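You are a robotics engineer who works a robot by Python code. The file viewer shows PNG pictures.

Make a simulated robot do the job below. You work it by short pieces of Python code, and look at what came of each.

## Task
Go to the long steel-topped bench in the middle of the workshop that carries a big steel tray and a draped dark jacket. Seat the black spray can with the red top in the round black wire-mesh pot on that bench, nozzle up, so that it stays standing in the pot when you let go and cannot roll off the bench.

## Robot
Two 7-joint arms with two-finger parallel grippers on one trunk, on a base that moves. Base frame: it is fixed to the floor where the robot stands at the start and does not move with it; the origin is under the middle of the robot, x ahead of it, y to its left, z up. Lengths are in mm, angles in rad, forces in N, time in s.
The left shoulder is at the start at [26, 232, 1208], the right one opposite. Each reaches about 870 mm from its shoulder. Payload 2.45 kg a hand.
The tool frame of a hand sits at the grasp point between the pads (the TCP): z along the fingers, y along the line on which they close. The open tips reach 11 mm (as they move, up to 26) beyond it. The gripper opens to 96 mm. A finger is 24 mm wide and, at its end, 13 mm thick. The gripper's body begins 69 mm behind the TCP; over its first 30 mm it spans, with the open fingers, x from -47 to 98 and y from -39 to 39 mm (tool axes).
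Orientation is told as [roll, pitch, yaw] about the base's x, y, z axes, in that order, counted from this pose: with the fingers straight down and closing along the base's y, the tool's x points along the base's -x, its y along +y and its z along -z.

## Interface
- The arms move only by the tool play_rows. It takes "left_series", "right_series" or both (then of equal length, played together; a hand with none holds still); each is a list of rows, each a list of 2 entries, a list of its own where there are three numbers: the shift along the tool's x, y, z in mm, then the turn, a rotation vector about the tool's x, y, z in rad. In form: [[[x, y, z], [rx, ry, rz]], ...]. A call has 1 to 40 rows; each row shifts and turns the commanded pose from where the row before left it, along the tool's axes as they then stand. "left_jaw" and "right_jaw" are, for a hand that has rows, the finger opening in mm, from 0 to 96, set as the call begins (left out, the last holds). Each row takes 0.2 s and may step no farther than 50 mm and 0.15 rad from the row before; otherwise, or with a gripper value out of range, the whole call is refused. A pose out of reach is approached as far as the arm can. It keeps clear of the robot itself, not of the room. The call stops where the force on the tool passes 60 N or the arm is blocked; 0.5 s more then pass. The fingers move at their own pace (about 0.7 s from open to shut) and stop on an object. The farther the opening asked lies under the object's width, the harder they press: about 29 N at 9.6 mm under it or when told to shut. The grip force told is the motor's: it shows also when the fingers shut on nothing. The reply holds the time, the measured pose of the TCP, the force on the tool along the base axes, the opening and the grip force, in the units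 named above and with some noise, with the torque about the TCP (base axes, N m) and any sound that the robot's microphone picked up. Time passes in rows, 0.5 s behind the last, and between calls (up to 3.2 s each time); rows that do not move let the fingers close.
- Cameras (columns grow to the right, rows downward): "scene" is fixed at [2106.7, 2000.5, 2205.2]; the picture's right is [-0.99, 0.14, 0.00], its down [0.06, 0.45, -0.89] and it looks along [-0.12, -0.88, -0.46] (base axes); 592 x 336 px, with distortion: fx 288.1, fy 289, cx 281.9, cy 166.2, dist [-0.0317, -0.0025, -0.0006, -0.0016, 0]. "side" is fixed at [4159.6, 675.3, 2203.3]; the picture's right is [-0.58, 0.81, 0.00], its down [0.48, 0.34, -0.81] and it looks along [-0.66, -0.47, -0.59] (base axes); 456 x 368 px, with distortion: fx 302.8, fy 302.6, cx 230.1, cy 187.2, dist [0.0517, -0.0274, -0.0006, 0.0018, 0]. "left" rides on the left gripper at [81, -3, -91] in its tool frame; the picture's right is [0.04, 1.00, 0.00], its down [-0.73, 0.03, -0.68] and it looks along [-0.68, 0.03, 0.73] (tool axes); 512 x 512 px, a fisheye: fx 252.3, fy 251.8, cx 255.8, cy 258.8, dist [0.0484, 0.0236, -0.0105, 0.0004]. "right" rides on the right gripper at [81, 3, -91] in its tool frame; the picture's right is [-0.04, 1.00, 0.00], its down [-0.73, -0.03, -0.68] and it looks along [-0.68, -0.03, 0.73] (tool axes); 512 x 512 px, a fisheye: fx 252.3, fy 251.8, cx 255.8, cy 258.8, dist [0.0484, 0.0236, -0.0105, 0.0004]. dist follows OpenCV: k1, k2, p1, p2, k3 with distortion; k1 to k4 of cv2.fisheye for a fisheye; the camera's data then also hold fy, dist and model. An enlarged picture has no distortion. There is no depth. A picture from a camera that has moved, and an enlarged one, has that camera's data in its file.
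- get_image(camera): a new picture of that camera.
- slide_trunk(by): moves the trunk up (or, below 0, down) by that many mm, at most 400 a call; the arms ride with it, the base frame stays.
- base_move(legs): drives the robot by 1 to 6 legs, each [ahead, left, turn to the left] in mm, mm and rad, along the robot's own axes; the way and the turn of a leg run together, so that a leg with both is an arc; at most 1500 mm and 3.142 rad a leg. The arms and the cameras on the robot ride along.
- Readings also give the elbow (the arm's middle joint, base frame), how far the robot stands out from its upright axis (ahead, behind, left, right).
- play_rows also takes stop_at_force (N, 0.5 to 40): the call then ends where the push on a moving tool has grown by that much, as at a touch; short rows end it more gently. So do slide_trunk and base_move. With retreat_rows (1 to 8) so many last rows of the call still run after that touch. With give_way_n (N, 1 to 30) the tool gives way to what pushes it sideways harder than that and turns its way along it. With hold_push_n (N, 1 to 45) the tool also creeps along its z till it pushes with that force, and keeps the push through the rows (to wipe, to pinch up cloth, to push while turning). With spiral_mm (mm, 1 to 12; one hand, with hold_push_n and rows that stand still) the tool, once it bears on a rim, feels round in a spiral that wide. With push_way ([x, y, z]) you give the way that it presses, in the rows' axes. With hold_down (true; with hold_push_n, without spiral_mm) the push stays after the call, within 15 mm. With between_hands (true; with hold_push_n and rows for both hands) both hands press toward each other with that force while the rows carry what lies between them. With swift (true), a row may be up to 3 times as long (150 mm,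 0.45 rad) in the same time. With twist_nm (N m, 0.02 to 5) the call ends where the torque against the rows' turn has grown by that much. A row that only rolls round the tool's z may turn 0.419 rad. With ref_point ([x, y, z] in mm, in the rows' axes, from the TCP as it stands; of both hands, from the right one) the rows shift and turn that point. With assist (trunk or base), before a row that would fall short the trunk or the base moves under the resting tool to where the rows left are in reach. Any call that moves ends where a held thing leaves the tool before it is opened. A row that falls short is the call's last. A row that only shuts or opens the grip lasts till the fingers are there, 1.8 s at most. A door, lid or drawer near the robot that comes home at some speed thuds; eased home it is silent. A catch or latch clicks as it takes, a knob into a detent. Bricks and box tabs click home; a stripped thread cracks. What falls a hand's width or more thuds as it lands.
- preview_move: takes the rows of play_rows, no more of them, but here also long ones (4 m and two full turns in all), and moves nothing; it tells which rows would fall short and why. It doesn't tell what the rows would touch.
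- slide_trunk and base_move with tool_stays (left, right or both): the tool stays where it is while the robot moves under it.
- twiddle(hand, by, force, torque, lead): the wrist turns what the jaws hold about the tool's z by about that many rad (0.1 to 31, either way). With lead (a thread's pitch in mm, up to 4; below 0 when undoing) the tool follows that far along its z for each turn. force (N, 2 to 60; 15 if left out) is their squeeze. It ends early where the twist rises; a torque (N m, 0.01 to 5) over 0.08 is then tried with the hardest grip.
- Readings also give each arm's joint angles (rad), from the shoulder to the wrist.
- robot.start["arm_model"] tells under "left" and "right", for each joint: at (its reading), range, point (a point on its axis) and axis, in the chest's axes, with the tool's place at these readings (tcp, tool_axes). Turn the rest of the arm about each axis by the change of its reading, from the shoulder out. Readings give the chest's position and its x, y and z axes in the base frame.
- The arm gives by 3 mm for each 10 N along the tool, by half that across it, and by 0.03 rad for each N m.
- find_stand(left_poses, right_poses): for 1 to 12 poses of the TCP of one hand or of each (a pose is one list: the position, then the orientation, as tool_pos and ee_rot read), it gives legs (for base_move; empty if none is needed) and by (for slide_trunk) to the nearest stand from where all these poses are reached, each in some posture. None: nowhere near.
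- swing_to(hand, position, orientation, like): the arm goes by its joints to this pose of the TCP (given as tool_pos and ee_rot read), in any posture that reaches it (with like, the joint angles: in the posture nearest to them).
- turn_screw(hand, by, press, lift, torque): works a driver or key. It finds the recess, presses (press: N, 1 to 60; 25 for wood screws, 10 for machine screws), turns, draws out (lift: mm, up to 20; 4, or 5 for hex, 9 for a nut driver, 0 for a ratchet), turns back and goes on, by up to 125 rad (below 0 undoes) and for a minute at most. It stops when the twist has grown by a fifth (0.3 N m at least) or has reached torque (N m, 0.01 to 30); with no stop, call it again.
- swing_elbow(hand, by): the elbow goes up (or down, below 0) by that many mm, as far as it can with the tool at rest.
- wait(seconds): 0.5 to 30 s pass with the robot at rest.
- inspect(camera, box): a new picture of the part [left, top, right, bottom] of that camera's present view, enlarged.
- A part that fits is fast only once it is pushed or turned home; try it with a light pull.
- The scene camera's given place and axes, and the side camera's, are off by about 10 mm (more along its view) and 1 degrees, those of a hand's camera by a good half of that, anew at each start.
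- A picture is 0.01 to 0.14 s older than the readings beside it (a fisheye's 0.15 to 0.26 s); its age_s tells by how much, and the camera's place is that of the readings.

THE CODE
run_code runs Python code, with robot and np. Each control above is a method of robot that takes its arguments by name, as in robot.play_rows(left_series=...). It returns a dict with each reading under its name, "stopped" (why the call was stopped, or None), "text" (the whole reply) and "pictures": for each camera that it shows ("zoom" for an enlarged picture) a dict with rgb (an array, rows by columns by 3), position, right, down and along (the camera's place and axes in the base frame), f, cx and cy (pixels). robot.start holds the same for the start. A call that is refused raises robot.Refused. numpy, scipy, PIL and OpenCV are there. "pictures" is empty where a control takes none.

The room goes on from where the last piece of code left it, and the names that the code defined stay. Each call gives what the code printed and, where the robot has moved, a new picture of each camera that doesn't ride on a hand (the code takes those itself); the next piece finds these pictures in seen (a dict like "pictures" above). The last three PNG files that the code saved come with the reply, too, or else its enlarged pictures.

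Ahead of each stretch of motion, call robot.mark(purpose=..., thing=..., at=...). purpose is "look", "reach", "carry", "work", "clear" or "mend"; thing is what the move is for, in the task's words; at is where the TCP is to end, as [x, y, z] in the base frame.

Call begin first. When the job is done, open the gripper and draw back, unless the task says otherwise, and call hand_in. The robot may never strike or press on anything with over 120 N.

Request:
begin()

```text
The code runs in /workdir/runs/start0.
t: 0.0
left_tool_pos: [359.8, 275.2, 1243.3]
left_ee_rot: [0.0, -0.001, 0.0]
left_ft_force: [-0.4, 0.9, 0.5]
left_ft_torque: [-0.03, 0.0, -0.01]
left_gripper_width: 96.2
left_gripper_force: 0.1
left_joint angles: [-0.185, 2.328, 0.628, 1.986, 2.365, -1.522, 0.726]
left_elbow: [102.4, 468.5, 1448.5]
right_tool_pos: [476.2, -120.5, 1223.2]
right_ee_rot: [0.0, 0.002, -0.001]
right_ft_force: [0.8, 0.4, 0.3]
right_ft_torque: [0.0, -0.01, 0.01]
right_gripper_width: 96.2
right_gripper_force: 0.0
right_joint angles: [1.866, 0.499, -1.278, 1.56, -1.321, 1.983, -1.991]
right_elbow: [329.2, -370.9, 1300.8]
trunk travel left (down, up): [-375.0, 192.0]
robot x, y, heading: [-2.1, 1.1, -0.004]
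stands out: [527.0, 308.0, 553.0, 446.0]
chest position: [10.2, 1.1, 1206.5]
chest axes: [[0.9995, 0.0, -0.0318], [0.0, 1.0, -0.001], [0.0318, 0.001, 0.9995]]
at 0 s; pictures: scene, side
```

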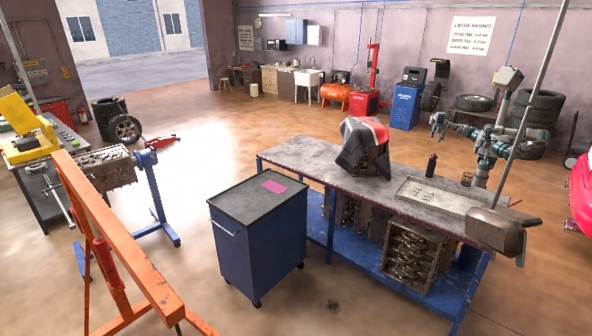

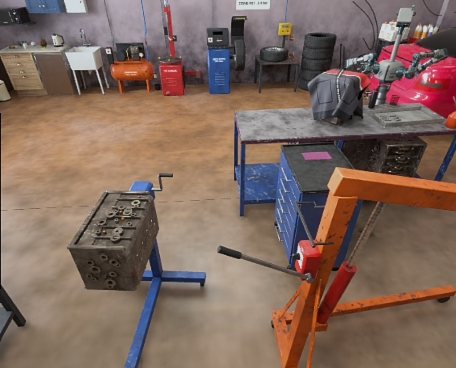

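```python
from PIL import Image
import cv2, json
print({k:(v if k not in('pictures','text') else None) for k,v in robot.start.items()})
def save(p,name,s=1):
    im=Image.fromarray(np.asarray(p['rgb']).astype(np.uint8))
    if s!=1: im=im.resize((int(im.width*s),int(im.height*s)),Image.LANCZOS)
    im.save(name)
def meta(p): return {k:(np.round(v,4).tolist() if k not in('model',) else v) for k,v in p.items() if k!='rgb'}
z1=robot.inspect(camera='scene',box=[380,90,560,260])['pictures']['zoom']; save(z1,'z1.png'); print(meta(z1),z1['rgb'].shape)
L0=robot.get_image(camera='left')['pictures']['left']; save(L0,'l0.png',2); print(meta(L0))
R0=robot.get_image(camera='right')['pictures']['right']; save(R0,'r0.png',2); print(meta(R0))
```

```text
{'stopped': None, 'text': None, 't': 0.0, 'left_tool_pos': [359.8, 275.2, 1243.3], 'left_ee_rot': [0.0, -0.001, 0.0], 'left_ft_force': [-0.4, 0.9, 0.5], 'left_ft_torque': [-0.03, 0.0, -0.01], 'left_gripper_width': 96.2, 'left_gripper_force': 0.1, 'left_joint angles': [-0.185, 2.328, 0.628, 1.986, 2.365, -1.522, 0.726], 'left_elbow': [102.4, 468.5, 1448.5], 'right_tool_pos': [476.2, -120.5, 1223.2], 'right_ee_rot': [0.0, 0.002, -0.001], 'right_ft_force': [0.8, 0.4, 0.3], 'right_ft_torque': [0.0, -0.01, 0.01], 'right_gripper_width': 96.2, 'right_gripper_force': 0.0, 'right_joint angles': [1.866, 0.499, -1.278, 1.56, -1.321, 1.983, -1.991], 'right_elbow': [329.2, -370.9, 1300.8], 'trunk travel left (down, up)': [-375.0, 192.0], 'robot x, y, heading': [-2.1, 1.1, -0.004], 'stands out': [527.0, 308.0, 553.0, 446.0], 'chest position': [10.2, 1.1, 1206.5], 'chest axes': [[0.9995, 0.0, -0.0318], [0.0, 1.0, -0.001], [0.0318, 0.001, 0.9995]], 'pictures': None, 'arm_model': {'left': {'at': [-0.1857, 2.32862, 0.62832, 1.98566, 2.3644, -1.52263, 0.72536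], 'range': [[-1.15192, 2.96706], [-0.40143, 2.56563], [-2.56563, 2.56563], [0.03491, 2.51327], [-2.86234, 2.86234], [-2.00713, 2.00713], [-3.00197, 3.00197]], 'point': [[15.7, 160.3, 1.3], [15.7, 231.2, 1.4], [28.6, 306.0, 71.1], [85.0, 468.0, 241.9], [175.1, 416.1, 261.8], [336.4, 273.4, 256.8], [338.3, 273.5, 201.9]], 'axis': [[0.0, -1.0, -0.001], [0.9835, 0.0002, -0.1811], [-0.1245, -0.7257, -0.6767], [0.4715, 0.5568, -0.6839], [-0.7488, 0.6624, 0.023], [-0.6628, -0.7484, -0.0239], [-0.0348, -0.0012, 0.9994]], 'slides': [False, False, False, False, False, False, False], 'tcp': [343.6, 273.6, 50.4], 'tool_axes': [[-0.9994, -0.0002, -0.0348], [-0.0003, 1.0, 0.0012], [0.0348, 0.0012, -0.9994]]}, 'right': {'at': [1.86593, 0.49847, -1.27741, 1.56015, -1.32209, 1.98252, -1.99142], 'range': [[-1.15192, 2.96706], [-0.40143, 2.56563], [-2.56563, 2.56563], [0.03491, 2.51327], [-2.86234, 2.86234], [-2.00713, 2.00713], [-3.00197, 3.00197]], 'point': [[15.7, -162.6, 1.0], [15.7, -233.5, 1.0], [102.2, -282.8, 27.5], [314.6, -372.2, 102.0], [376.6, -302.3, 151.7], [454.4, -122.4, 241.0], [456.3, -122.2, 186.0]], 'axis': [[0.0, -1.0, -0.001], [0.2941, 0.0009, -0.9558], [0.8394, -0.4784, 0.2579], [-0.4137, -0.2548, 0.874], [0.3613, 0.8353, 0.4145], [-0.9118, 0.4095, -0.0305], [0.0343, 0.0019, -0.9994]], 'slides': [False, False, False, False, False, False, False], 'tcp': [461.5, -122.0, 34.5], 'tool_axes': [[-0.9994, 0.0013, -0.0343], [0.0012, 1.0, 0.002], [0.0343, 0.0019, -0.9994]]}}}
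{'position': [2106.7, 2000.5, 2205.2], 'right': [-0.9904, 0.1381, 0.0], 'down': [0.0633, 0.4539, -0.8888], 'along': [-0.1228, -0.8803, -0.4583], 'f': 545.0, 'cx': -46.4, 'cy': 149.3, 'age_s': 0.107} (335, 592, 3)
{'position': [279.3, 272.2, 1333.8], 'right': [-0.0408, 0.9992, -0.0017], 'down': [0.7332, 0.031, 0.6793], 'along': [0.6788, 0.0265, -0.7339], 'f': 252.3, 'cx': 255.8, 'cy': 258.8, 'fy': 251.8, 'dist': [0.0484, 0.0236, -0.0105, 0.0004], 'model': 'fisheye', 'age_s': 0.173}
{'position': [395.5, -116.1, 1316.1], 'right': [0.0409, 0.9991, -0.0006], 'down': [0.7343, -0.0297, 0.6783], 'along': [0.6777, -0.0282, -0.7348], 'f': 252.3, 'cx': 255.8, 'cy': 258.8, 'fy': 251.8, 'dist': [0.0484, 0.0236, -0.0105, 0.0004], 'model': 'fisheye', 'age_s': 0.187}
at 0 s; pictures: z1.png, l0.png, r0.png
```

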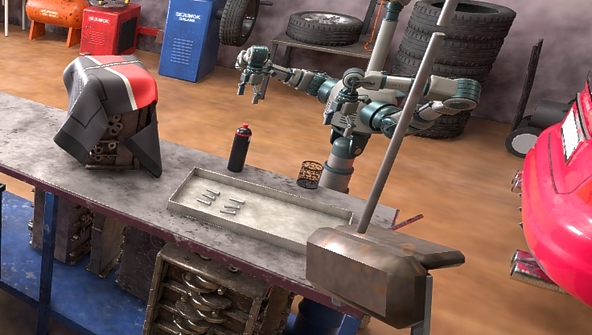

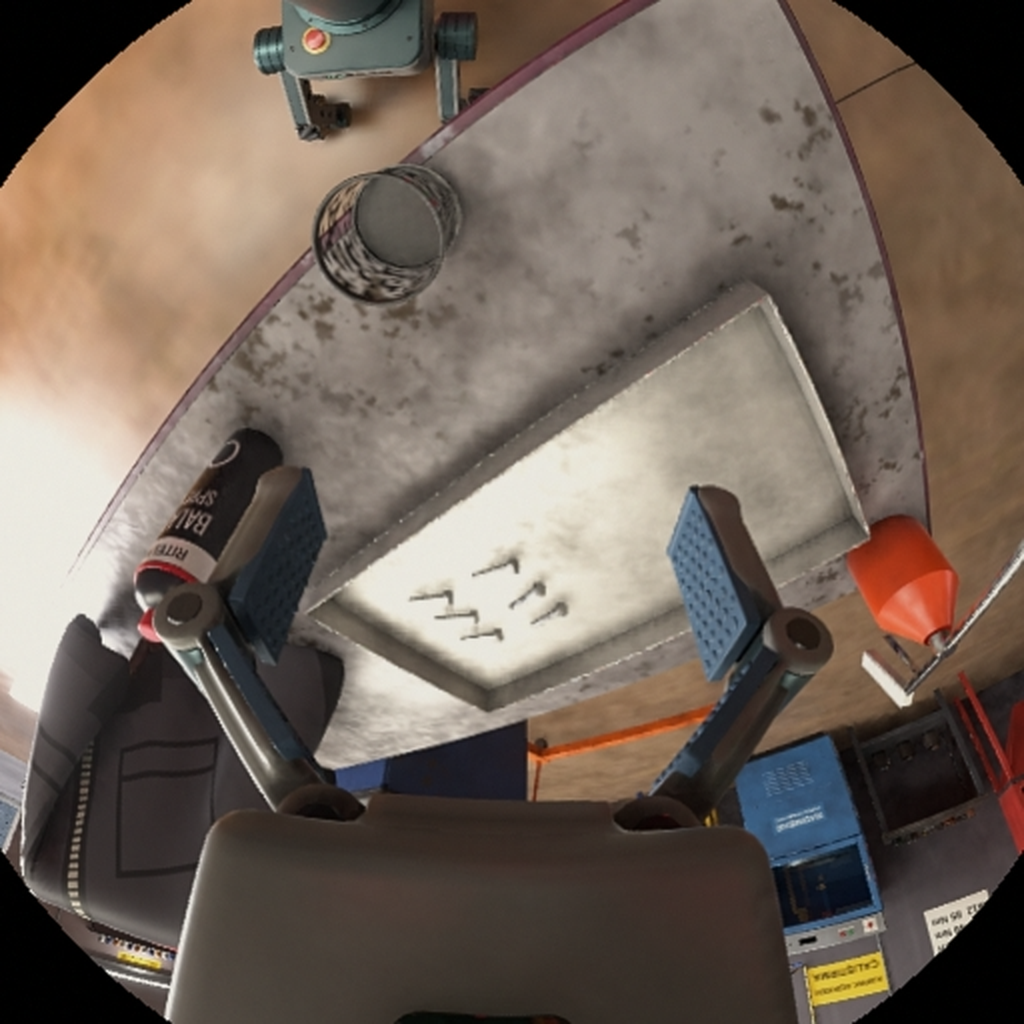

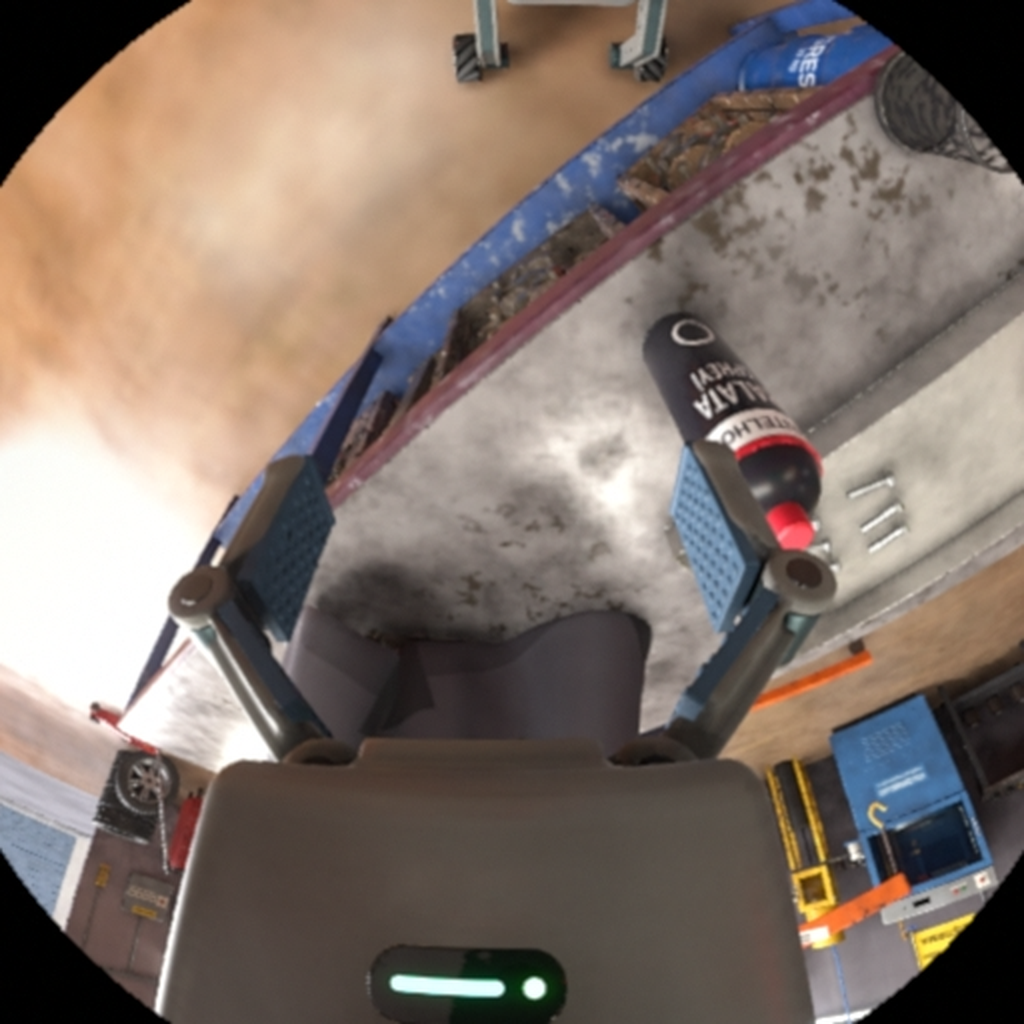

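```python
z2=robot.inspect(camera='scene',box=[420,145,490,195])['pictures']['zoom']; save(z2,'z2.png',2); print(meta(z2),z2['rgb'].shape)
z3=robot.inspect(camera='left',box=[140,60,250,170])['pictures']['zoom']; save(z3,'z3.png',2); print(meta(z3),z3['rgb'].shape)
z4=robot.inspect(camera='right',box=[300,145,440,285])['pictures']['zoom']; save(z4,'z4.png',2); print(meta(z4),z4['rgb'].shape)
```

```text
{'position': [2106.7, 2000.5, 2205.2], 'right': [-0.9904, 0.1381, 0.0], 'down': [0.0633, 0.4539, -0.8888], 'along': [-0.1228, -0.8803, -0.4583], 'f': 1894.4, 'cx': -862.3, 'cy': 141.0, 'age_s': 0.107} (335, 592, 3)
{'position': [279.3, 272.2, 1333.8], 'right': [-0.0408, 0.9992, -0.0017], 'down': [0.7332, 0.031, 0.6793], 'along': [0.6788, 0.0265, -0.7339], 'f': 769.0, 'cx': 495.5, 'cy': 792.9, 'age_s': 0.173} (512, 512, 3)
{'position': [395.5, -116.1, 1316.1], 'right': [0.0409, 0.9991, -0.0006], 'down': [0.7343, -0.0297, 0.6783], 'along': [0.6777, -0.0282, -0.7348], 'f': 688.9, 'cx': -122.4, 'cy': 409.7, 'age_s': 0.187} (512, 512, 3)
at 0 s; pictures: z2.png, z3.png, z4.png
```

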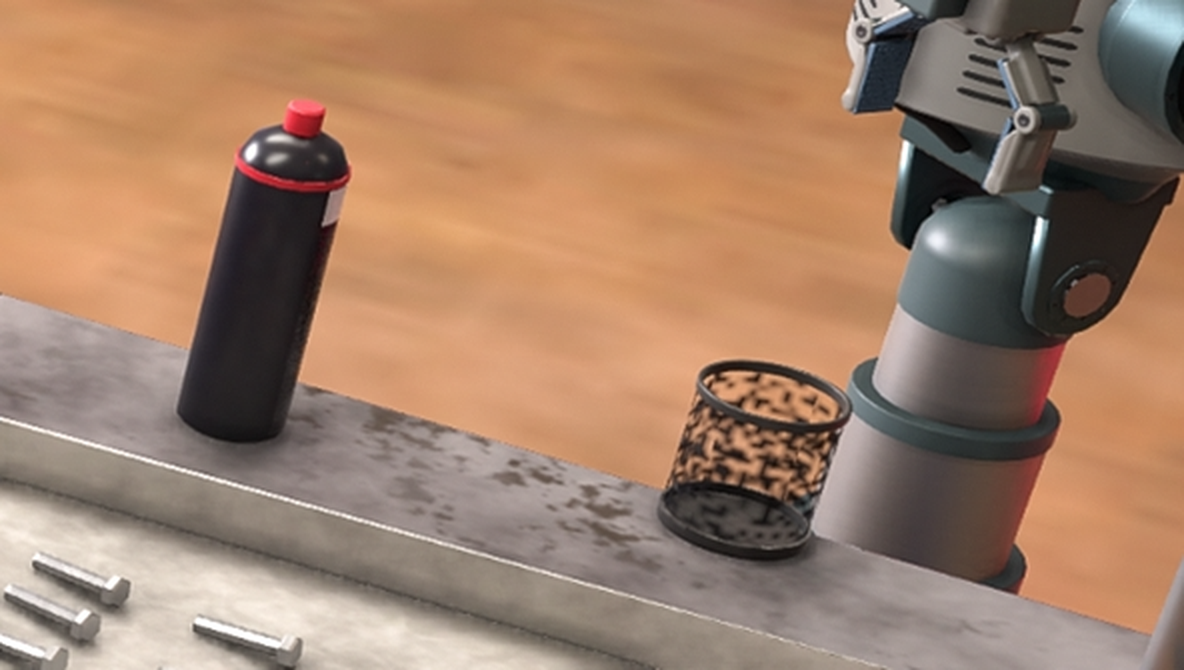

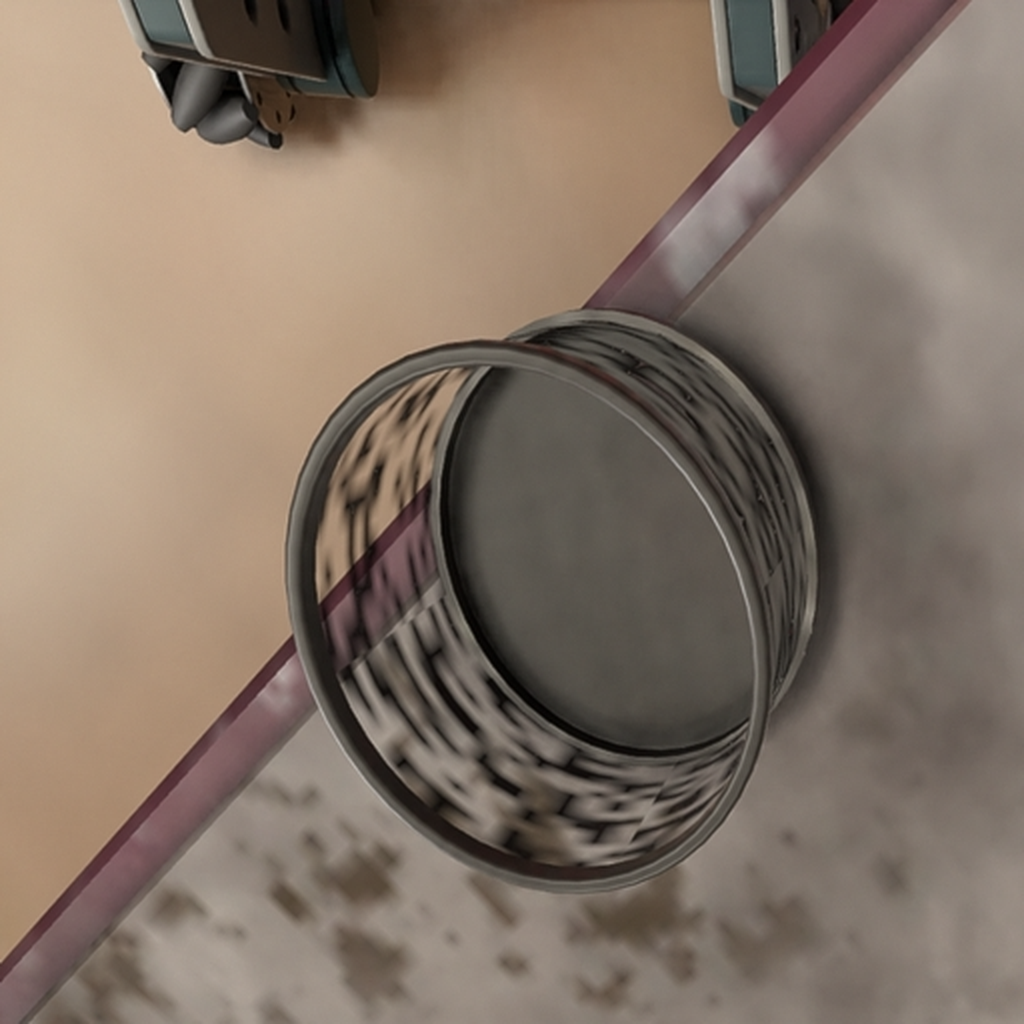

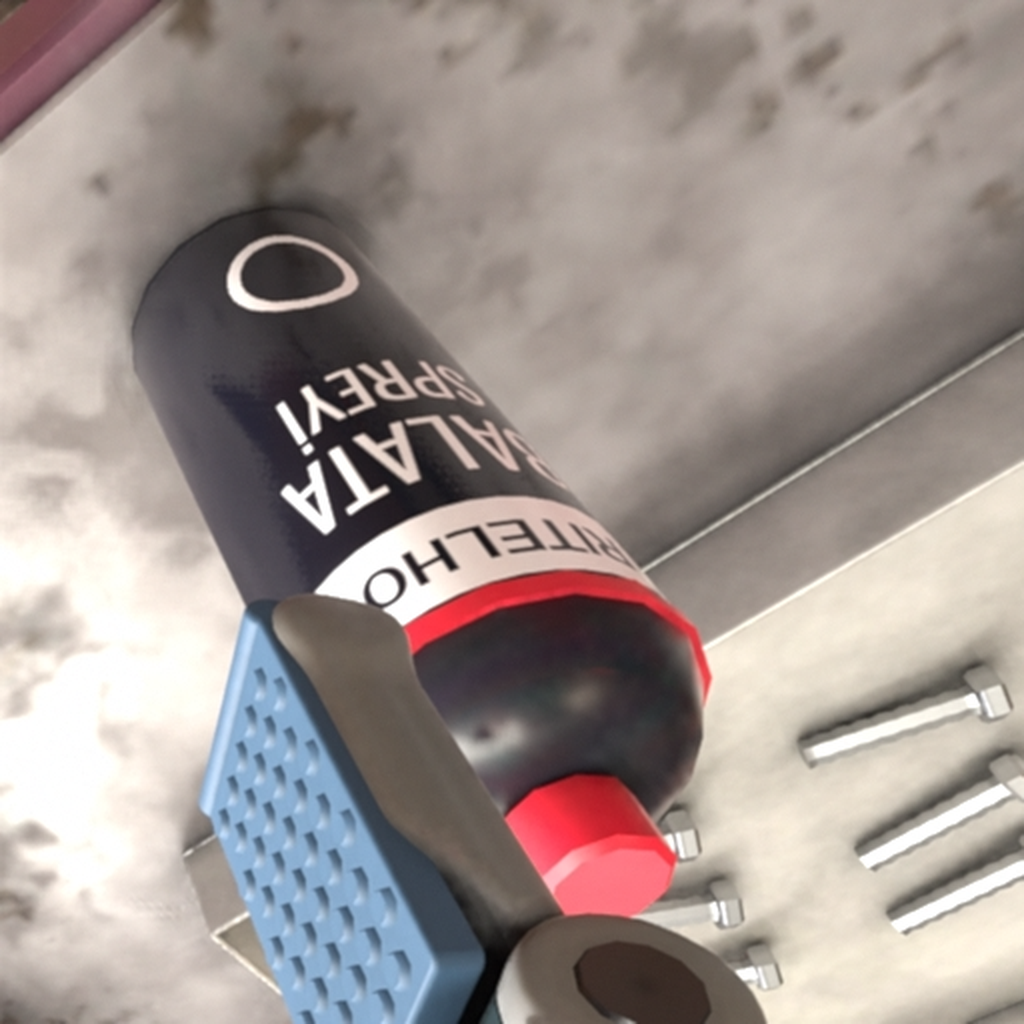

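```python
z5=robot.inspect(camera='left',box=[50,200,180,330])['pictures']['zoom']; save(z5,'z5.png',2); print(meta(z5),z5['rgb'].shape)
z6=robot.inspect(camera='right',box=[422,10,512,100])['pictures']['zoom']; save(z6,'z6.png',2); print(meta(z6),z6['rgb'].shape)
z7=robot.inspect(camera='side',box=[355,65,430,130])['pictures']['zoom']; save(z7,'z7.png',2); print(meta(z7),z7['rgb'].shape)
```

```text
{'position': [279.3, 272.2, 1333.8], 'right': [-0.0408, 0.9992, -0.0017], 'down': [0.7332, 0.031, 0.6793], 'along': [0.6788, 0.0265, -0.7339], 'f': 707.9, 'cx': 730.2, 'cy': 232.9, 'age_s': 0.173} (512, 512, 3)
{'position': [395.5, -116.1, 1316.1], 'right': [0.0409, 0.9991, -0.0006], 'down': [0.7343, -0.0297, 0.6783], 'along': [0.6777, -0.0282, -0.7348], 'f': 387.5, 'cx': -319.2, 'cy': 830.8, 'age_s': 0.187} (512, 512, 3)
{'position': [4159.6, 675.3, 2203.3], 'right': [-0.5802, 0.8145, 0.0], 'down': [0.4779, 0.3404, -0.8098], 'along': [-0.6595, -0.4698, -0.5867], 'f': 1755.4, 'cx': -695.3, 'cy': 697.4, 'age_s': 0.07} (373, 456, 3)
at 0 s; pictures: z5.png, z6.png, z7.png
```

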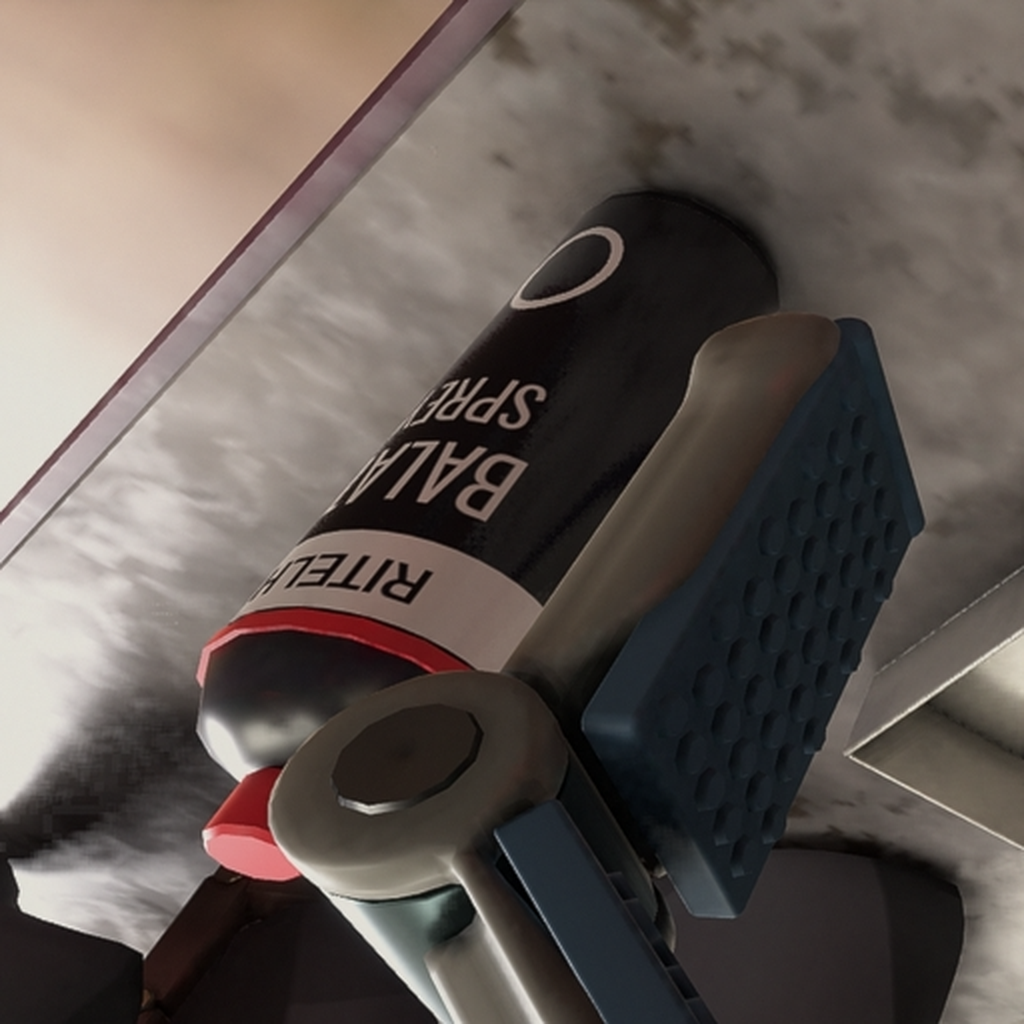

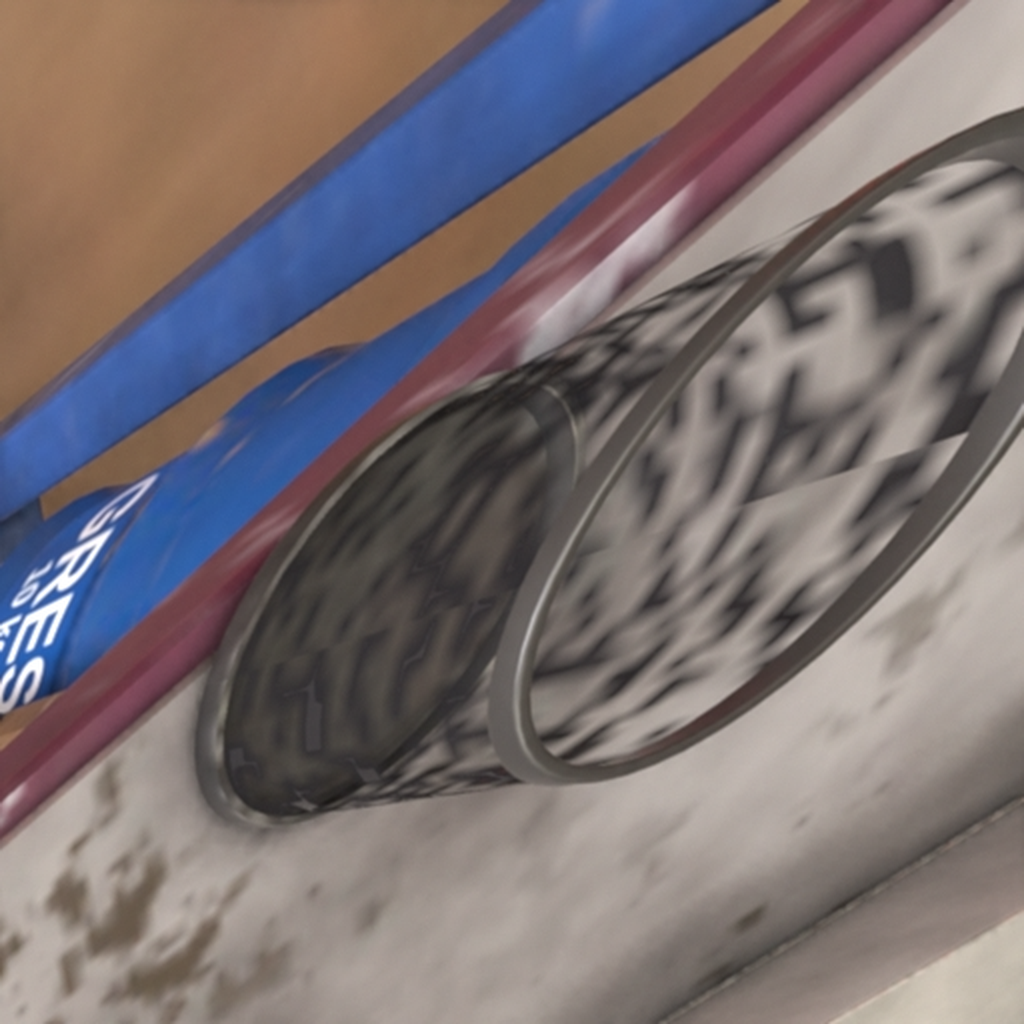

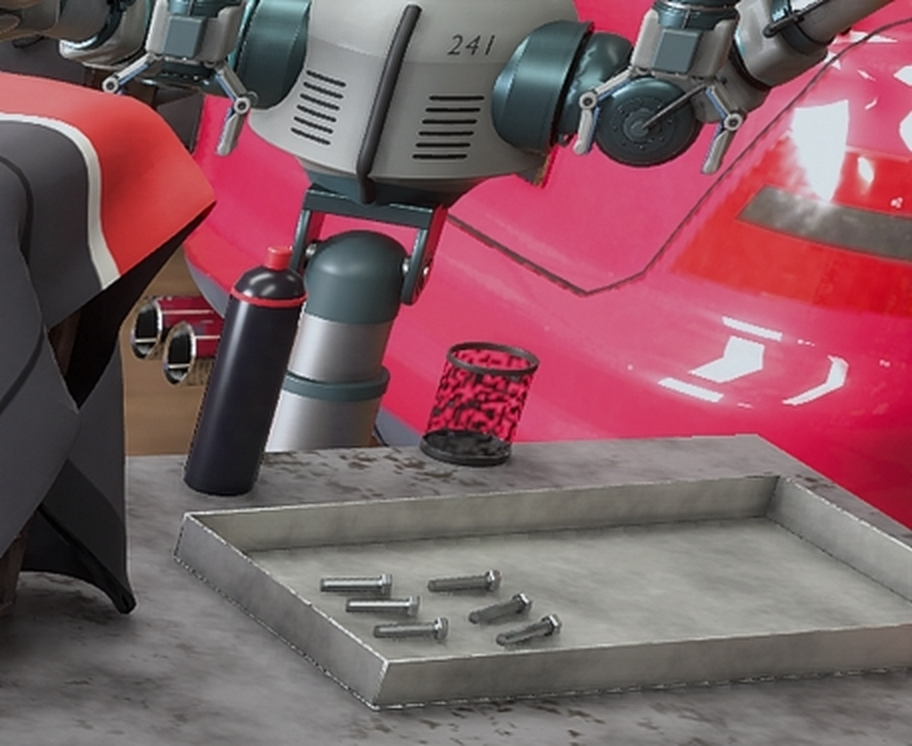

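```python
from scipy.optimize import least_squares
from scipy.spatial.transform import Rotation as Rot
def axes(p): return np.array([p['right'],p['down'],p['along']],float)
def ray(p,u,v,s=1):
    u=(u+0.5)/s-0.5; v=(v+0.5)/s-0.5
    fy=p.get('fy',p['f'])
    x=(u-p['cx'])/p['f']; y=(v-p['cy'])/fy
    if p.get('model')=='fisheye':
        td=np.hypot(x,y); k=p['dist']; t=td
        for i in range(30):
            t=t-(t*(1+k[0]*t**2+k[1]*t**4+k[2]*t**6+k[3]*t**8)-td)/(1+3*k[0]*t**2+5*k[1]*t**4+7*k[2]*t**6+9*k[3]*t**8)
        d=np.array([x/td*np.sin(t),y/td*np.sin(t),np.cos(t)])
    else: d=np.array([x,y,1.])
    d=axes(p).T@d
    return np.array(p['position'],float),d/np.linalg.norm(d)
def proj(p,P,s=1):
    P=np.atleast_2d(P); c=(P-np.array(p['position']))@axes(p).T
    fy=p.get('fy',p['f'])
    if p.get('model')=='fisheye':
        r=np.hypot(c[:,0],c[:,1]); t=np.arctan2(r,c[:,2]); k=p['dist']
        td=t*(1+k[0]*t**2+k[1]*t**4+k[2]*t**6+k[3]*t**8)
        x=c[:,0]/r*td; y=c[:,1]/r*td
    else: x=c[:,0]/c[:,2]; y=c[:,1]/c[:,2]
    return np.c_[(x*p['f']+p['cx']+.5)*s-.5,(y*fy+p['cy']+.5)*s-.5]
def tri(rs):
    A=np.zeros((3,3));b=np.zeros(3)
    for o,d in rs:
        M=np.eye(3)-np.outer(d,d);A+=M;b+=M@o
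    P=np.linalg.solve(A,b)
    return P.round(1),[round(float(np.linalg.norm(np.cross(P-o,d))),1) for o,d in rs]
def onz(r,z): o,d=r; return o+d*(z-o[2])/d[2]
# nozzle top
print('nozzle',tri([ray(z4,612,880,2),ray(z5,255,853,2)]), tri([ray(z4,612,880,2),ray(z5,255,853,2),ray(z2,307,106,2),ray(z7,280,250,2)]))
print('nozzle fixed',tri([ray(z2,307,106,2),ray(z7,280,250,2)]))
print('pot rim fixed',tri([ray(z2,774,394,2),ray(z7,493,357,2)]))
print('pot bottom fixed',tri([ray(z2,735,523,2),ray(z7,466,449,2)]))
# features on table
print('O mark',tri([ray(z4,292,273,2),ray(z5,568,268,2)]))
print('spot',tri([ray(z4,100,182,2),ray(z5,500,159,2)]))
print('spot',tri([ray(z4,190,25,2),ray(z5,510,45,2)]))
print('pot bottom',tri([ray(z3,625,535,2),ray(z6,390,600,2)]))
```

```text
nozzle (array([ 562.3,   17. , 1160.6]), [3.4, 3.4]) (array([ 548.8,   23.3, 1169.7]), [14.1, 6.2, 40.1, 34.9])
nozzle fixed (array([ 538. ,   24.3, 1169.8]), [36.9, 36.9])
pot rim fixed (array([ 309.1,  201.4, 1039.1]), [38.4, 38.4])
pot bottom fixed (array([305.5, 202. , 945.5]), [39.3, 39.3])
O mark (array([534.4,  10.8, 977.6]), [3.2, 3.2])
spot (array([526.2, -28.8, 931.4]), [3.0, 3.0])
spot (array([488.9, -11.1, 928.9]), [1.6, 1.6])
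pot bottom (array([337.1, 193. , 933.6]), [5.0, 5.0])
at 0 s; pictures: none, as the robot has not moved
```

```python
def circ(c,r,z,n=720):
    a=np.linspace(0,2*np.pi,n); return np.c_[c[0]+r*np.cos(a),c[1]+r*np.sin(a),np.full(n,z)]
def fitc(p,pts,z,s=2):
    P=np.array([onz(ray(p,u,v,s),z)[:2] for u,v in pts])
    f=least_squares(lambda q:np.hypot(*(P-q[:2]).T)-q[2],[*P.mean(0),40])
    return f.x.round(1),np.abs(f.fun).max().round(2)
rim_o=[(286,560),(300,470),(345,395),(410,355),(480,340),(300,660),(350,765),(430,845),(520,887),(590,893),(670,870),(735,805),(768,725),(768,640)]
rim_i=[(315,550),(330,470),(370,405),(430,372),(490,366),(560,380),(640,430),(700,495),(740,580),(753,680),(740,760),(700,830),(620,875)]
bot_o=[(520,330),(590,310),(660,322),(730,370),(790,450),(817,540),(812,630),(790,690)]
bot_i=[(480,385),(452,450),(450,540),(480,630),(530,700),(600,742),(680,750),(740,725)]
for z in (1020,1030,1040): print('L rim',z,fitc(z3,rim_o,z),fitc(z3,rim_i,z))
for z in (930,935,940): print('L bot',z,fitc(z3,bot_o,z),fitc(z3,bot_i,z))
rimR_i=[(530,700),(545,620),(590,525),(660,415),(750,310),(850,220),(950,165),(1000,162),(545,750),(590,765)]
rimR_o=[(560,785),(640,768),(750,712),(870,610),(970,500),(1020,435)]
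for z in (1020,1030,1040): print('R rim',z,fitc(z6,rimR_i,z),fitc(z6,rimR_o,z))
botR=[(198,740),(215,660),(270,555),(350,462),(440,398),(500,373),(215,805),(265,826)]
for z in (930,935,940): print('R bot',z,fitc(z6,botR,z))
# can
cbR=[(133,345),(140,300),(175,250),(225,218),(275,208),(320,215),(345,233)]
cbL=[(590,210),(615,194),(650,190),(700,202),(745,230),(772,265),(779,300)]
for z in (925,930,935): print('can bot',z,fitc(z4,cbR,z),fitc(z5,cbL,z))
rgR=[(405,628),(470,593),(540,573),(600,573),(660,594),(697,630),(711,680)]
rgL=[(197,680),(205,645),(235,620),(290,607),(350,614),(410,635),(465,665)]
for z in (1105,1110,1115,1120): print('ring',z,fitc(z4,rgR,z),fitc(z5,rgL,z))
```

```text
L rim 1020 (array([345.8, 192.8,  42.2]), np.float64(0.37)) (array([345.8, 193.4,  39. ]), np.float64(1.18))
L rim 1030 (array([343.6, 195.3,  40.9]), np.float64(0.36)) (array([343.6, 195.9,  37.8]), np.float64(1.14))
L rim 1040 (array([341.5, 197.8,  39.5]), np.float64(0.35)) (array([341.5, 198.4,  36.5]), np.float64(1.1))
L bot 930 (array([346.7, 193.8,  42.2]), np.float64(0.23)) (array([346. , 194.5,  39.6]), np.float64(0.44))
L bot 935 (array([345.9, 194.8,  41.7]), np.float64(0.22)) (array([345.2, 195.5,  39.1]), np.float64(0.43))
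L bot 940 (array([345. , 195.7,  41.2]), np.float64(0.22)) (array([344.4, 196.4,  38.6]), np.float64(0.42))
R rim 1020 (array([336.7, 194. ,  37.4]), np.float64(1.21)) (array([335.8, 194.9,  42. ]), np.float64(0.65))
R rim 1030 (array([338.7, 183.5,  36.1]), np.float64(1.17)) (array([337.8, 184.4,  40.6]), np.float64(0.63))
R rim 1040 (array([340.7, 173. ,  34.9]), np.float64(1.13)) (array([339.9, 173.9,  39.2]), np.float64(0.6))
R bot 930 (array([336.9, 190.8,  40.9]), np.float64(0.75))
R bot 935 (array([337.7, 186.8,  40.4]), np.float64(0.74))
R bot 940 (array([338.5, 182.8,  39.8]), np.float64(0.73))
can bot 925 (array([566.7,  19.5,  33.1]), np.float64(0.38)) (array([576. ,  11. ,  32.7]), np.float64(0.12))
can bot 930 (array([564.5,  17.8,  32.6]), np.float64(0.38)) (array([572.4,  14.2,  32.3]), np.float64(0.12))
can bot 935 (array([562.3,  16. ,  32.2]), np.float64(0.37)) (array([568.7,  17.4,  31.9]), np.float64(0.12))
ring 1105 (array([573.2,  23.4,  37.2]), np.float64(0.49)) (array([589. ,  -1.9,  38.6]), np.float64(1.23))
ring 1110 (array([569. ,  20.1,  36.4]), np.float64(0.48)) (array([582.2,   4.1,  37.8]), np.float64(1.2))
ring 1115 (array([564.8,  16.8,  35.5]), np.float64(0.47)) (array([575.4,  10.1,  36.9]), np.float64(1.17))
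ring 1120 (array([560.6,  13.5,  34.6]), np.float64(0.46)) (array([568.7,  16.1,  36.1]), np.float64(1.15))
at 0 s; pictures: none, as the robot has not moved
```

```python
from scipy.spatial.transform import Slerp
R00=np.diag([-1.,1,-1])
def Rof(e): return Rot.from_euler('xyz',e).as_matrix()@R00
def eof(R): return Rot.from_matrix(R@R00).as_euler('xyz')
def Rh(h,th):
    h=np.radians(h);th=np.radians(th)
    z=np.array([np.cos(th)*np.cos(h),np.cos(th)*np.sin(h),-np.sin(th)]);y=np.array([-np.sin(h),np.cos(h),0]);return np.c_[np.cross(y,z),y,z]
def rows_from(p,R,poses):
    out=[]
    for q,S in poses:
        out.append([(R.T@(np.array(q)-p)).tolist(),Rot.from_matrix(R.T@S).as_rotvec().tolist()]);p=np.array(q,float);R=S
    return out
def bez(P,t):
    P=[np.array(x,float) for x in P]
    while len(P)>1: P=[(1-t)*a+t*b for a,b in zip(P[:-1],P[1:])]
    return P[0]
def path(P,Ra,Rb,n,r0=0,r1=1):
    ts=np.linspace(0,1,400); pts=np.array([bez(P,t) for t in ts]); s=np.r_[0,np.cumsum(np.linalg.norm(np.diff(pts,axis=0),axis=1))]; s/=max(s[-1],1e-9)
    sl=Slerp([0,1],Rot.from_matrix([Ra,Rb])); out=[]
    for i in range(1,n+1):
        u=i/n; u=0.75*(3*u*u-2*u**3)+0.25*u
        t=np.interp(u,s,ts)
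        out.append((bez(P,t),sl(np.clip((u-r0)/(r1-r0),0,1)).as_matrix()))
    return out
def mx(rows): return max(np.linalg.norm(r[0]) for r in rows),max(np.linalg.norm(r[1]) for r in rows)
p0=np.array(robot.start['left_tool_pos']);Rs=Rof(robot.start['left_ee_rot'])
can=np.array([569,15.,1093]);pot=np.array([344,194.,1093])
for hg,hp in((-50,-50),(-50,-75),(-60,-60)):
    Rg=Rh(hg,45);Rp=Rh(hp,45)
    pre=can-100*Rg[:,2]
    poses=path([p0,pre],Rs,Rg,6)+[(can,Rg),(can+[0,0,30],Rg)]+path([can+[0,0,30],can+[-50,40,120],pot+[0,0,115]],Rg,Rp,6)+[(pot+[0,0,50],Rp),(pot,Rp),(pot-110*Rp[:,2],Rp)]
    r=robot.preview_move(left_series=rows_from(p0,Rs,poses)); print(hg,hp,r['text'])
```

```text
-50 -50 left hand would fall short: row 7, 15, 16, 17 (row 7: joint 1, 2 at its end (1 is at the shoulder); short by 6.0 mm and 0.0 rad; the last pose is in reach with the trunk moved by -50.0 mm; with assist the robot looks for a place from which the rows are in reach)
-50 -75 left hand would fall short: row 7 (row 7: joint 1, 2 at its end (1 is at the shoulder); short by 6.0 mm and 0.0 rad; another posture of the arm reaches the last pose; with assist the robot looks for a place from which the rows are in reach)
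-60 -60 left hand would fall short: row 7 (row 7: joint 1, 2 at its end (1 is at the shoulder); short by 5.0 mm and 0.0 rad; another posture of the arm reaches the last pose; with assist the robot looks for a place from which the rows are in reach)
at 0 s; pictures: scene, side
```

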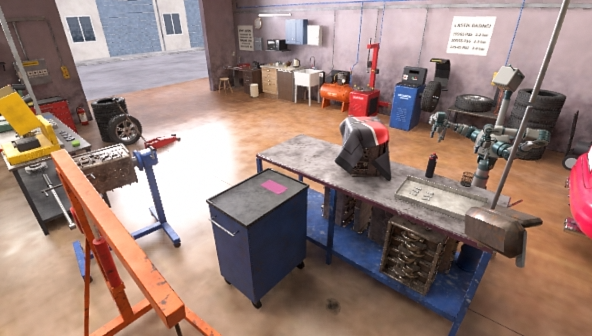

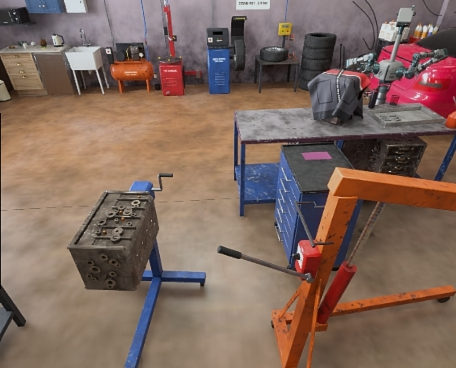

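```python
AM=robot.start['arm_model']
def fk(q,hand='left',cp=None,ca=None):
    m=AM[hand]; cp=np.array(robot.start['chest position'] if cp is None else cp); ca=np.array(robot.start['chest axes'] if ca is None else ca).T
    R=np.eye(3);t=np.zeros(3);pts=[]
    for i in range(7):
        a=np.array(m['axis'][i]);a=a/np.linalg.norm(a);c=np.array(m['point'][i]);pts.append(ca@(R@c+t)+cp)
        Q=Rot.from_rotvec(a*(q[i]-m['at'][i])).as_matrix()
        t=t+R@(c-Q@c);R=R@Q
    return ca@(R@np.array(m['tcp'])+t)+cp, ca@R@np.array(m['tool_axes']).T, np.array(pts)
q0=np.array(AM['left']['at']); print(fk(q0)[0],fk(q0)[1].round(3),fk(q0)[2][3])
rng=np.array(AM['left']['range'])
def ik(p,R,qs,w=0.3):
    def f(q):
        a,B,_=fk(q); return np.r_[a-p,300*Rot.from_matrix(B.T@R).as_rotvec(),w*(q-qs)]
    s=least_squares(f,np.clip(qs,rng[:,0]+1e-3,rng[:,1]-1e-3),bounds=(rng[:,0],rng[:,1])); return s.x,np.linalg.norm(s.fun[:6])
def plan(hg,hp,th):
    Rg=Rh(hg,th);Rp=Rh(hp,th)
    pre=can-100*Rg[:,2]
    return path([p0,pre],Rs,Rg,10)+path([pre,can],Rg,Rg,5)+[(can+[0,0,30],Rg)]+path([can+[0,0,30],can+[-50,40,120],pot+[0,0,115]],Rg,Rp,12)+path([pot+[0,0,115],pot],Rp,Rp,5)+path([pot,pot-110*Rp[:,2]],Rp,Rp,4)
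q=q0
for i,(p,R) in enumerate(plan(-50,-75,45)):
    q,e=ik(p,R,q); print(i+1,q.round(2),round(e,1),fk(q)[2][3].round())
for hg,hp,th in((-50,-75,45),(-35,-75,45),(-65,-75,45),(-50,-75,35),(-50,-75,55),(-75,-75,45)):
    r=robot.preview_move(left_series=rows_from(p0,Rs,plan(hg,hp,th))); print(hg,hp,th,r['text'])
```

```text
[ 355.23092  274.7504  1245.67472] [[-1.    -0.     0.003]
 [-0.     1.     0.   ]
 [-0.003  0.    -1.   ]] [ 102.84992  469.3419  1445.10805]
1 [-0.22  2.34  0.65  1.98  2.35 -1.47  0.7 ] 0.0 [ 111.  467. 1445.]
2 [-0.25  2.34  0.68  2.    2.32 -1.39  0.67] 0.0 [ 119.  465. 1444.]
3 [-0.3   2.35  0.71  2.02  2.28 -1.27  0.63] 0.0 [ 131.  462. 1442.]
4 [-0.36  2.37  0.75  2.03  2.22 -1.14  0.58] 0.0 [ 145.  458. 1439.]
5 [-0.43  2.38  0.79  2.04  2.15 -0.99  0.53] 0.0 [ 163.  453. 1434.]
6 [-0.51  2.4   0.81  2.04  2.08 -0.85  0.47] 0.0 [ 182.  447. 1427.]
7 [-0.59  2.43  0.84  2.02  2.01 -0.71  0.41] 0.0 [ 202.  440. 1419.]
8 [-0.66  2.45  0.86  2.    1.95 -0.6   0.35] 0.0 [ 220.  433. 1409.]
9 [-0.73  2.47  0.88  1.97  1.92 -0.52  0.3 ] 0.0 [ 234.  427. 1401.]
10 [-0.76  2.48  0.89  1.96  1.9  -0.48  0.26] 0.0 [ 242.  424. 1395.]
11 [-0.78  2.51  0.88  1.94  1.88 -0.45  0.28] 0.0 [ 250.  415. 1394.]
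12 [-0.82  2.57  0.87  1.9   1.84 -0.41  0.32] 0.0 [ 265.  400. 1391.]
13 [-0.96  2.57  0.99  1.86  1.69 -0.47  0.4 ] 0.0 [ 287.  398. 1358.]
14 [-1.11  2.57  1.12  1.81  1.57 -0.55  0.44] 0.0 [ 306.  396. 1323.]
15 [-1.15  2.57  1.15  1.8   1.53 -0.56  0.45] 4.8 [ 311.  396. 1311.]
16 [-1.15  2.57  1.23  1.77  1.59 -0.65  0.4 ] 0.0 [ 310.  395. 1314.]
17 [-1.14  2.54  1.25  1.78  1.62 -0.66  0.36] 0.0 [ 306.  401. 1316.]
18 [-1.12  2.51  1.27  1.81  1.67 -0.69  0.3 ] 0.0 [ 297.  413. 1319.]
19 [-1.1   2.45  1.3   1.86  1.73 -0.72  0.23] 0.0 [ 285.  429. 1321.]
20 [-1.08  2.37  1.33  1.92  1.8  -0.76  0.16] 0.0 [ 269.  449. 1320.]
21 [-1.06  2.29  1.36  1.98  1.86 -0.81  0.08] 0.0 [ 249.  471. 1316.]
22 [-1.05  2.19  1.39  2.05  1.93 -0.86 -0.  ] 0.0 [ 226.  493. 1309.]
23 [-1.03  2.1   1.42  2.11  2.   -0.91 -0.09] 0.0 [ 202.  514. 1300.]
24 [-1.02  2.01  1.45  2.17  2.07 -0.96 -0.17] 0.0 [ 177.  531. 1289.]
25 [-1.01  1.92  1.47  2.21  2.13 -1.01 -0.25] 0.0 [ 154.  544. 1278.]
26 [-1.01  1.85  1.49  2.24  2.18 -1.06 -0.31] 0.0 [ 133.  554. 1268.]
27 [-1.    1.79  1.5   2.26  2.22 -1.09 -0.36] 0.0 [ 117.  560. 1259.]
28 [-1.    1.76  1.5   2.28  2.24 -1.12 -0.39] 0.0 [ 108.  564. 1255.]
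29 [-1.02  1.75  1.48  2.3   2.22 -1.09 -0.4 ] 0.0 [ 105.  565. 1250.]
30 [-1.07  1.72  1.44  2.33  2.17 -1.04 -0.42] 0.0 [ 100.  567. 1241.]
31 [-1.12  1.7   1.4   2.36  2.1  -0.98 -0.46] 0.0 [  96.  569. 1233.]
32 [-1.15  1.69  1.33  2.38  2.05 -0.92 -0.48] 0.0 [  93.  570. 1227.]
33 [-1.15  1.68  1.28  2.39  2.02 -0.89 -0.5 ] 0.0 [  92.  570. 1225.]
34 [-1.12  1.64  1.31  2.38  2.07 -0.95 -0.53] 0.0 [  79.  572. 1222.]
35 [-1.07  1.58  1.36  2.35  2.16 -1.07 -0.58] 0.0 [  59.  575. 1216.]
36 [-1.03  1.53  1.41  2.3   2.23 -1.18 -0.61] 0.0 [  44.  576. 1211.]
37 [-1.    1.51  1.43  2.27  2.27 -1.24 -0.62] 0.0 [  37.  577. 1209.]
-50 -75 45 left hand would fall short: row 15 (row 15: joint 1, 2 at its end (1 is at the shoulder); short by 5.0 mm and 0.0 rad; another posture of the arm reaches the last pose; with assist the robot looks for a place from which the rows are in reach)
-35 -75 45 left hand would fall short: row 14, 15 (row 14: joint 1, 2 at its end (1 is at the shoulder); short by 11.0 mm and 0.0 rad; another posture of the arm reaches the last pose; with assist the robot looks for a place from which the rows are in reach)
-65 -75 45 left hand would fall short: row 15 (row 15: joint 1, 2 at its end (1 is at the shoulder); short by 7.0 mm and 0.0 rad; another posture of the arm reaches the last pose; with assist the robot looks for a place from which the rows are in reach)
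-50 -75 35 every row is in reach
-50 -75 55 left hand would fall short: row 13, 14, 15 (row 13: joint 1, 2 at its end (1 is at the shoulder); short by 5.0 mm and 0.0 rad; another posture of the arm reaches the last pose; with assist the robot looks for a place from which the rows are in reach)
-75 -75 45 left hand would fall short: row 14, 15, 16 (row 14: joint 1, 2 at its end (1 is at the shoulder); short by 7.0 mm and 0.0 rad; another posture of the arm reaches the last pose; with assist the robot looks for a place from which the rows are in reach)
at 0 s; pictures: scene, side
```

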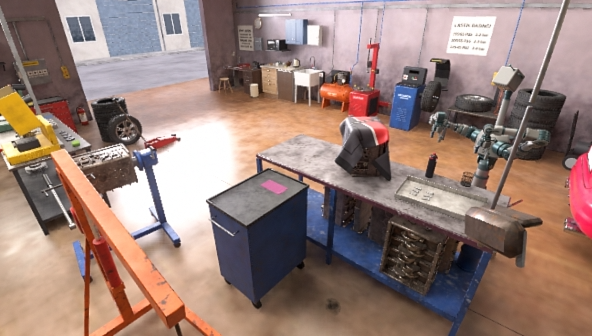

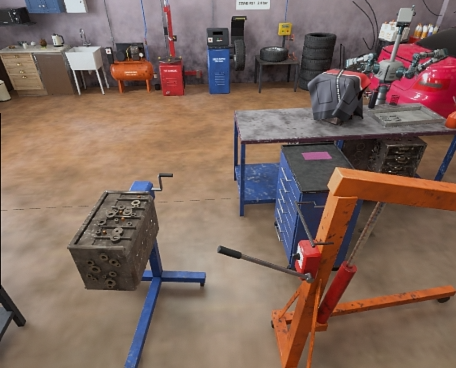

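```python
for hg,hp,th in((-50,-75,35),(-50,-75,30),(-55,-70,30),(-50,-65,30),(-55,-70,25)):
    q=q0;Q=[]
    for i,(p,R) in enumerate(plan(hg,hp,th)):
        q,e=ik(p,R,q); Q.append(q)
    Q=np.array(Q); print(hg,hp,th,'grasp',Q[14].round(2),'pot',Q[32].round(2),'margin',np.minimum(Q-rng[:,0],rng[:,1]-Q).min(0).round(2))
    r=robot.preview_move(left_series=rows_from(p0,Rs,plan(hg,hp,th))); print(r['text'])
    can[2]-=15;pot[2]-=15
    r=robot.preview_move(left_series=rows_from(p0,Rs,plan(hg,hp,th))); print('  15 lower:',r['text'])
    can[2]+=15;pot[2]+=15
```

```text
-50 -75 35 grasp [-1.09  2.57  0.99  1.86  1.15 -0.3   0.84] pot [-1.12  1.61  1.16  2.38  2.16 -0.74 -0.72] margin [0.03 0.   1.22 0.13 0.51 0.54 2.14]
every row is in reach
  15 lower: every row is in reach
-50 -75 30 grasp [-1.15  2.52  1.04  1.89  0.83 -0.29  1.08] pot [-1.09  1.58  1.08  2.38  2.26 -0.68 -0.86] margin [0.   0.01 1.29 0.14 0.45 0.55 1.92]
every row is in reach
  15 lower: every row is in reach
-55 -70 30 grasp [-1.15  2.52  1.03  1.85  1.17 -0.19  0.69] pot [-1.11  1.54  1.11  2.43  2.13 -0.63 -0.7 ] margin [0.   0.02 1.25 0.08 0.52 0.55 2.18]
every row is in reach
  15 lower: every row is in reach
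-50 -65 30 grasp [-1.15  2.52  1.04  1.89  0.83 -0.29  1.08] pot [-0.1   2.2  -0.23  2.48  0.66  0.31  0.88] margin [0.   0.02 1.5  0.03 0.52 0.55 1.83]
every row is in reach
  15 lower: every row is in reach
-55 -70 25 grasp [-1.15  2.51  0.98  1.87  0.4  -0.13  1.44] pot [-0.05  1.96 -0.22  2.42  0.1   0.37  1.33] margin [0.   0.04 1.5  0.09 0.53 0.55 1.45]
every row is in reach
  15 lower: every row is in reach
at 0 s; pictures: scene, side
```

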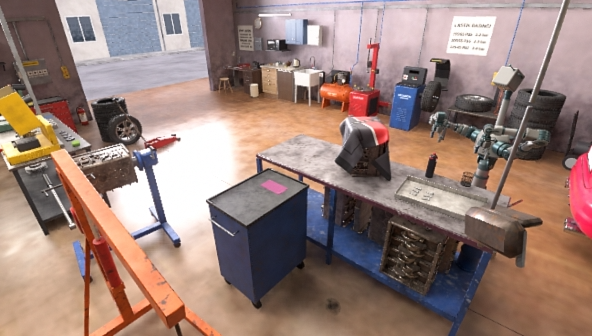

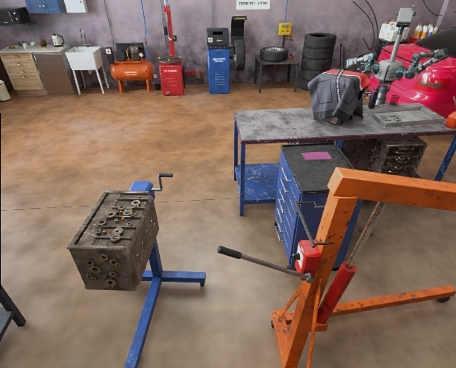

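```python
BS=[440,150,490,195]; BD=[365,70,415,120]
refS=robot.inspect(camera='scene',box=BS)['pictures']['zoom']
refD=robot.inspect(camera='side',box=BD)['pictures']['zoom']
refL=[robot.inspect(camera='left',box=b)['pictures']['zoom'] for b in ([140,260,290,370],[100,110,230,220])]
can=np.array([568,15.,1085]);pot=np.array([344,194.,1085])
Rg=Rh(-50,35);Rp=Rh(-75,35)
pre=can-100*Rg[:,2]
cur=[p0.copy(),Rs.copy()]
def go(poses,**k):
    rows=rows_from(cur[0],cur[1],poses)
    r=robot.play_rows(left_series=rows,**k)
    if r['stopped'] is None: cur[0],cur[1]=np.array(poses[-1][0],float),poses[-1][1]
    else: cur[0],cur[1]=np.array(r['left_tool_pos']),Rof(r['left_ee_rot'])
    print(r['text']); print('aim',np.round(poses[-1][0],1),eof(poses[-1][1]).round(3))
    return r
poses=path([p0,pre-90*Rg[:,2],pre],Rs,Rg,13)
print(mx(rows_from(p0,Rs,poses)))
robot.mark(purpose='reach',thing='black spray can with the red top',at=can.tolist())
r1=go(poses,left_jaw=96)
L1=robot.get_image(camera='left')['pictures']['left']; save(L1,'l1.png',2)
R1=robot.get_image(camera='right')['pictures']['right']; save(R1,'r1.png',2)
```

```text
(np.float64(28.72091281989503), np.float64(0.134450770702405))
t: 3.7
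left_tool_pos: [515.1, 77.4, 1143.4]
left_ee_rot: [0.0, -0.961, -0.87]
left_ft_force: [0.3, 0.2, 0.7]
left_ft_torque: [0.01, -0.03, 0.0]
left_gripper_width: 96.2
left_gripper_force: 0.0
left_joint angles: [-0.784, 2.382, 0.82, 2.107, 1.346, -0.274, 0.709]
left_elbow: [231.9, 451.5, 1371.5]
right_tool_pos: [476.2, -120.8, 1223.4]
right_ee_rot: [0.0, 0.002, -0.001]
right_ft_force: [0.0, 0.2, -0.3]
right_ft_torque: [0.03, -0.03, -0.04]
right_gripper_width: 96.2
right_gripper_force: 0.1
right_joint angles: [1.868, 0.497, -1.278, 1.562, -1.321, 1.984, -1.99]
right_elbow: [326.7, -369.2, 1300.5]
left joints allow a turn about the tool's z of: [4.538, -2.443]
trunk travel left (down, up): [-375.0, 192.0]
robot x, y, heading: [-2.1, 1.1, -0.004]
stands out: [571.0, 308.0, 532.0, 446.0]
chest position: [11.2, 1.4, 1206.5]
chest axes: [[0.9995, 0.0, -0.0323], [0.0, 1.0, -0.0006], [0.0323, 0.0006, 0.9995]]
aim [ 515.3   77.8 1142.4] [ 0.    -0.96  -0.873]
at 4 s; pictures: scene, side, l1.png, r1.png
```

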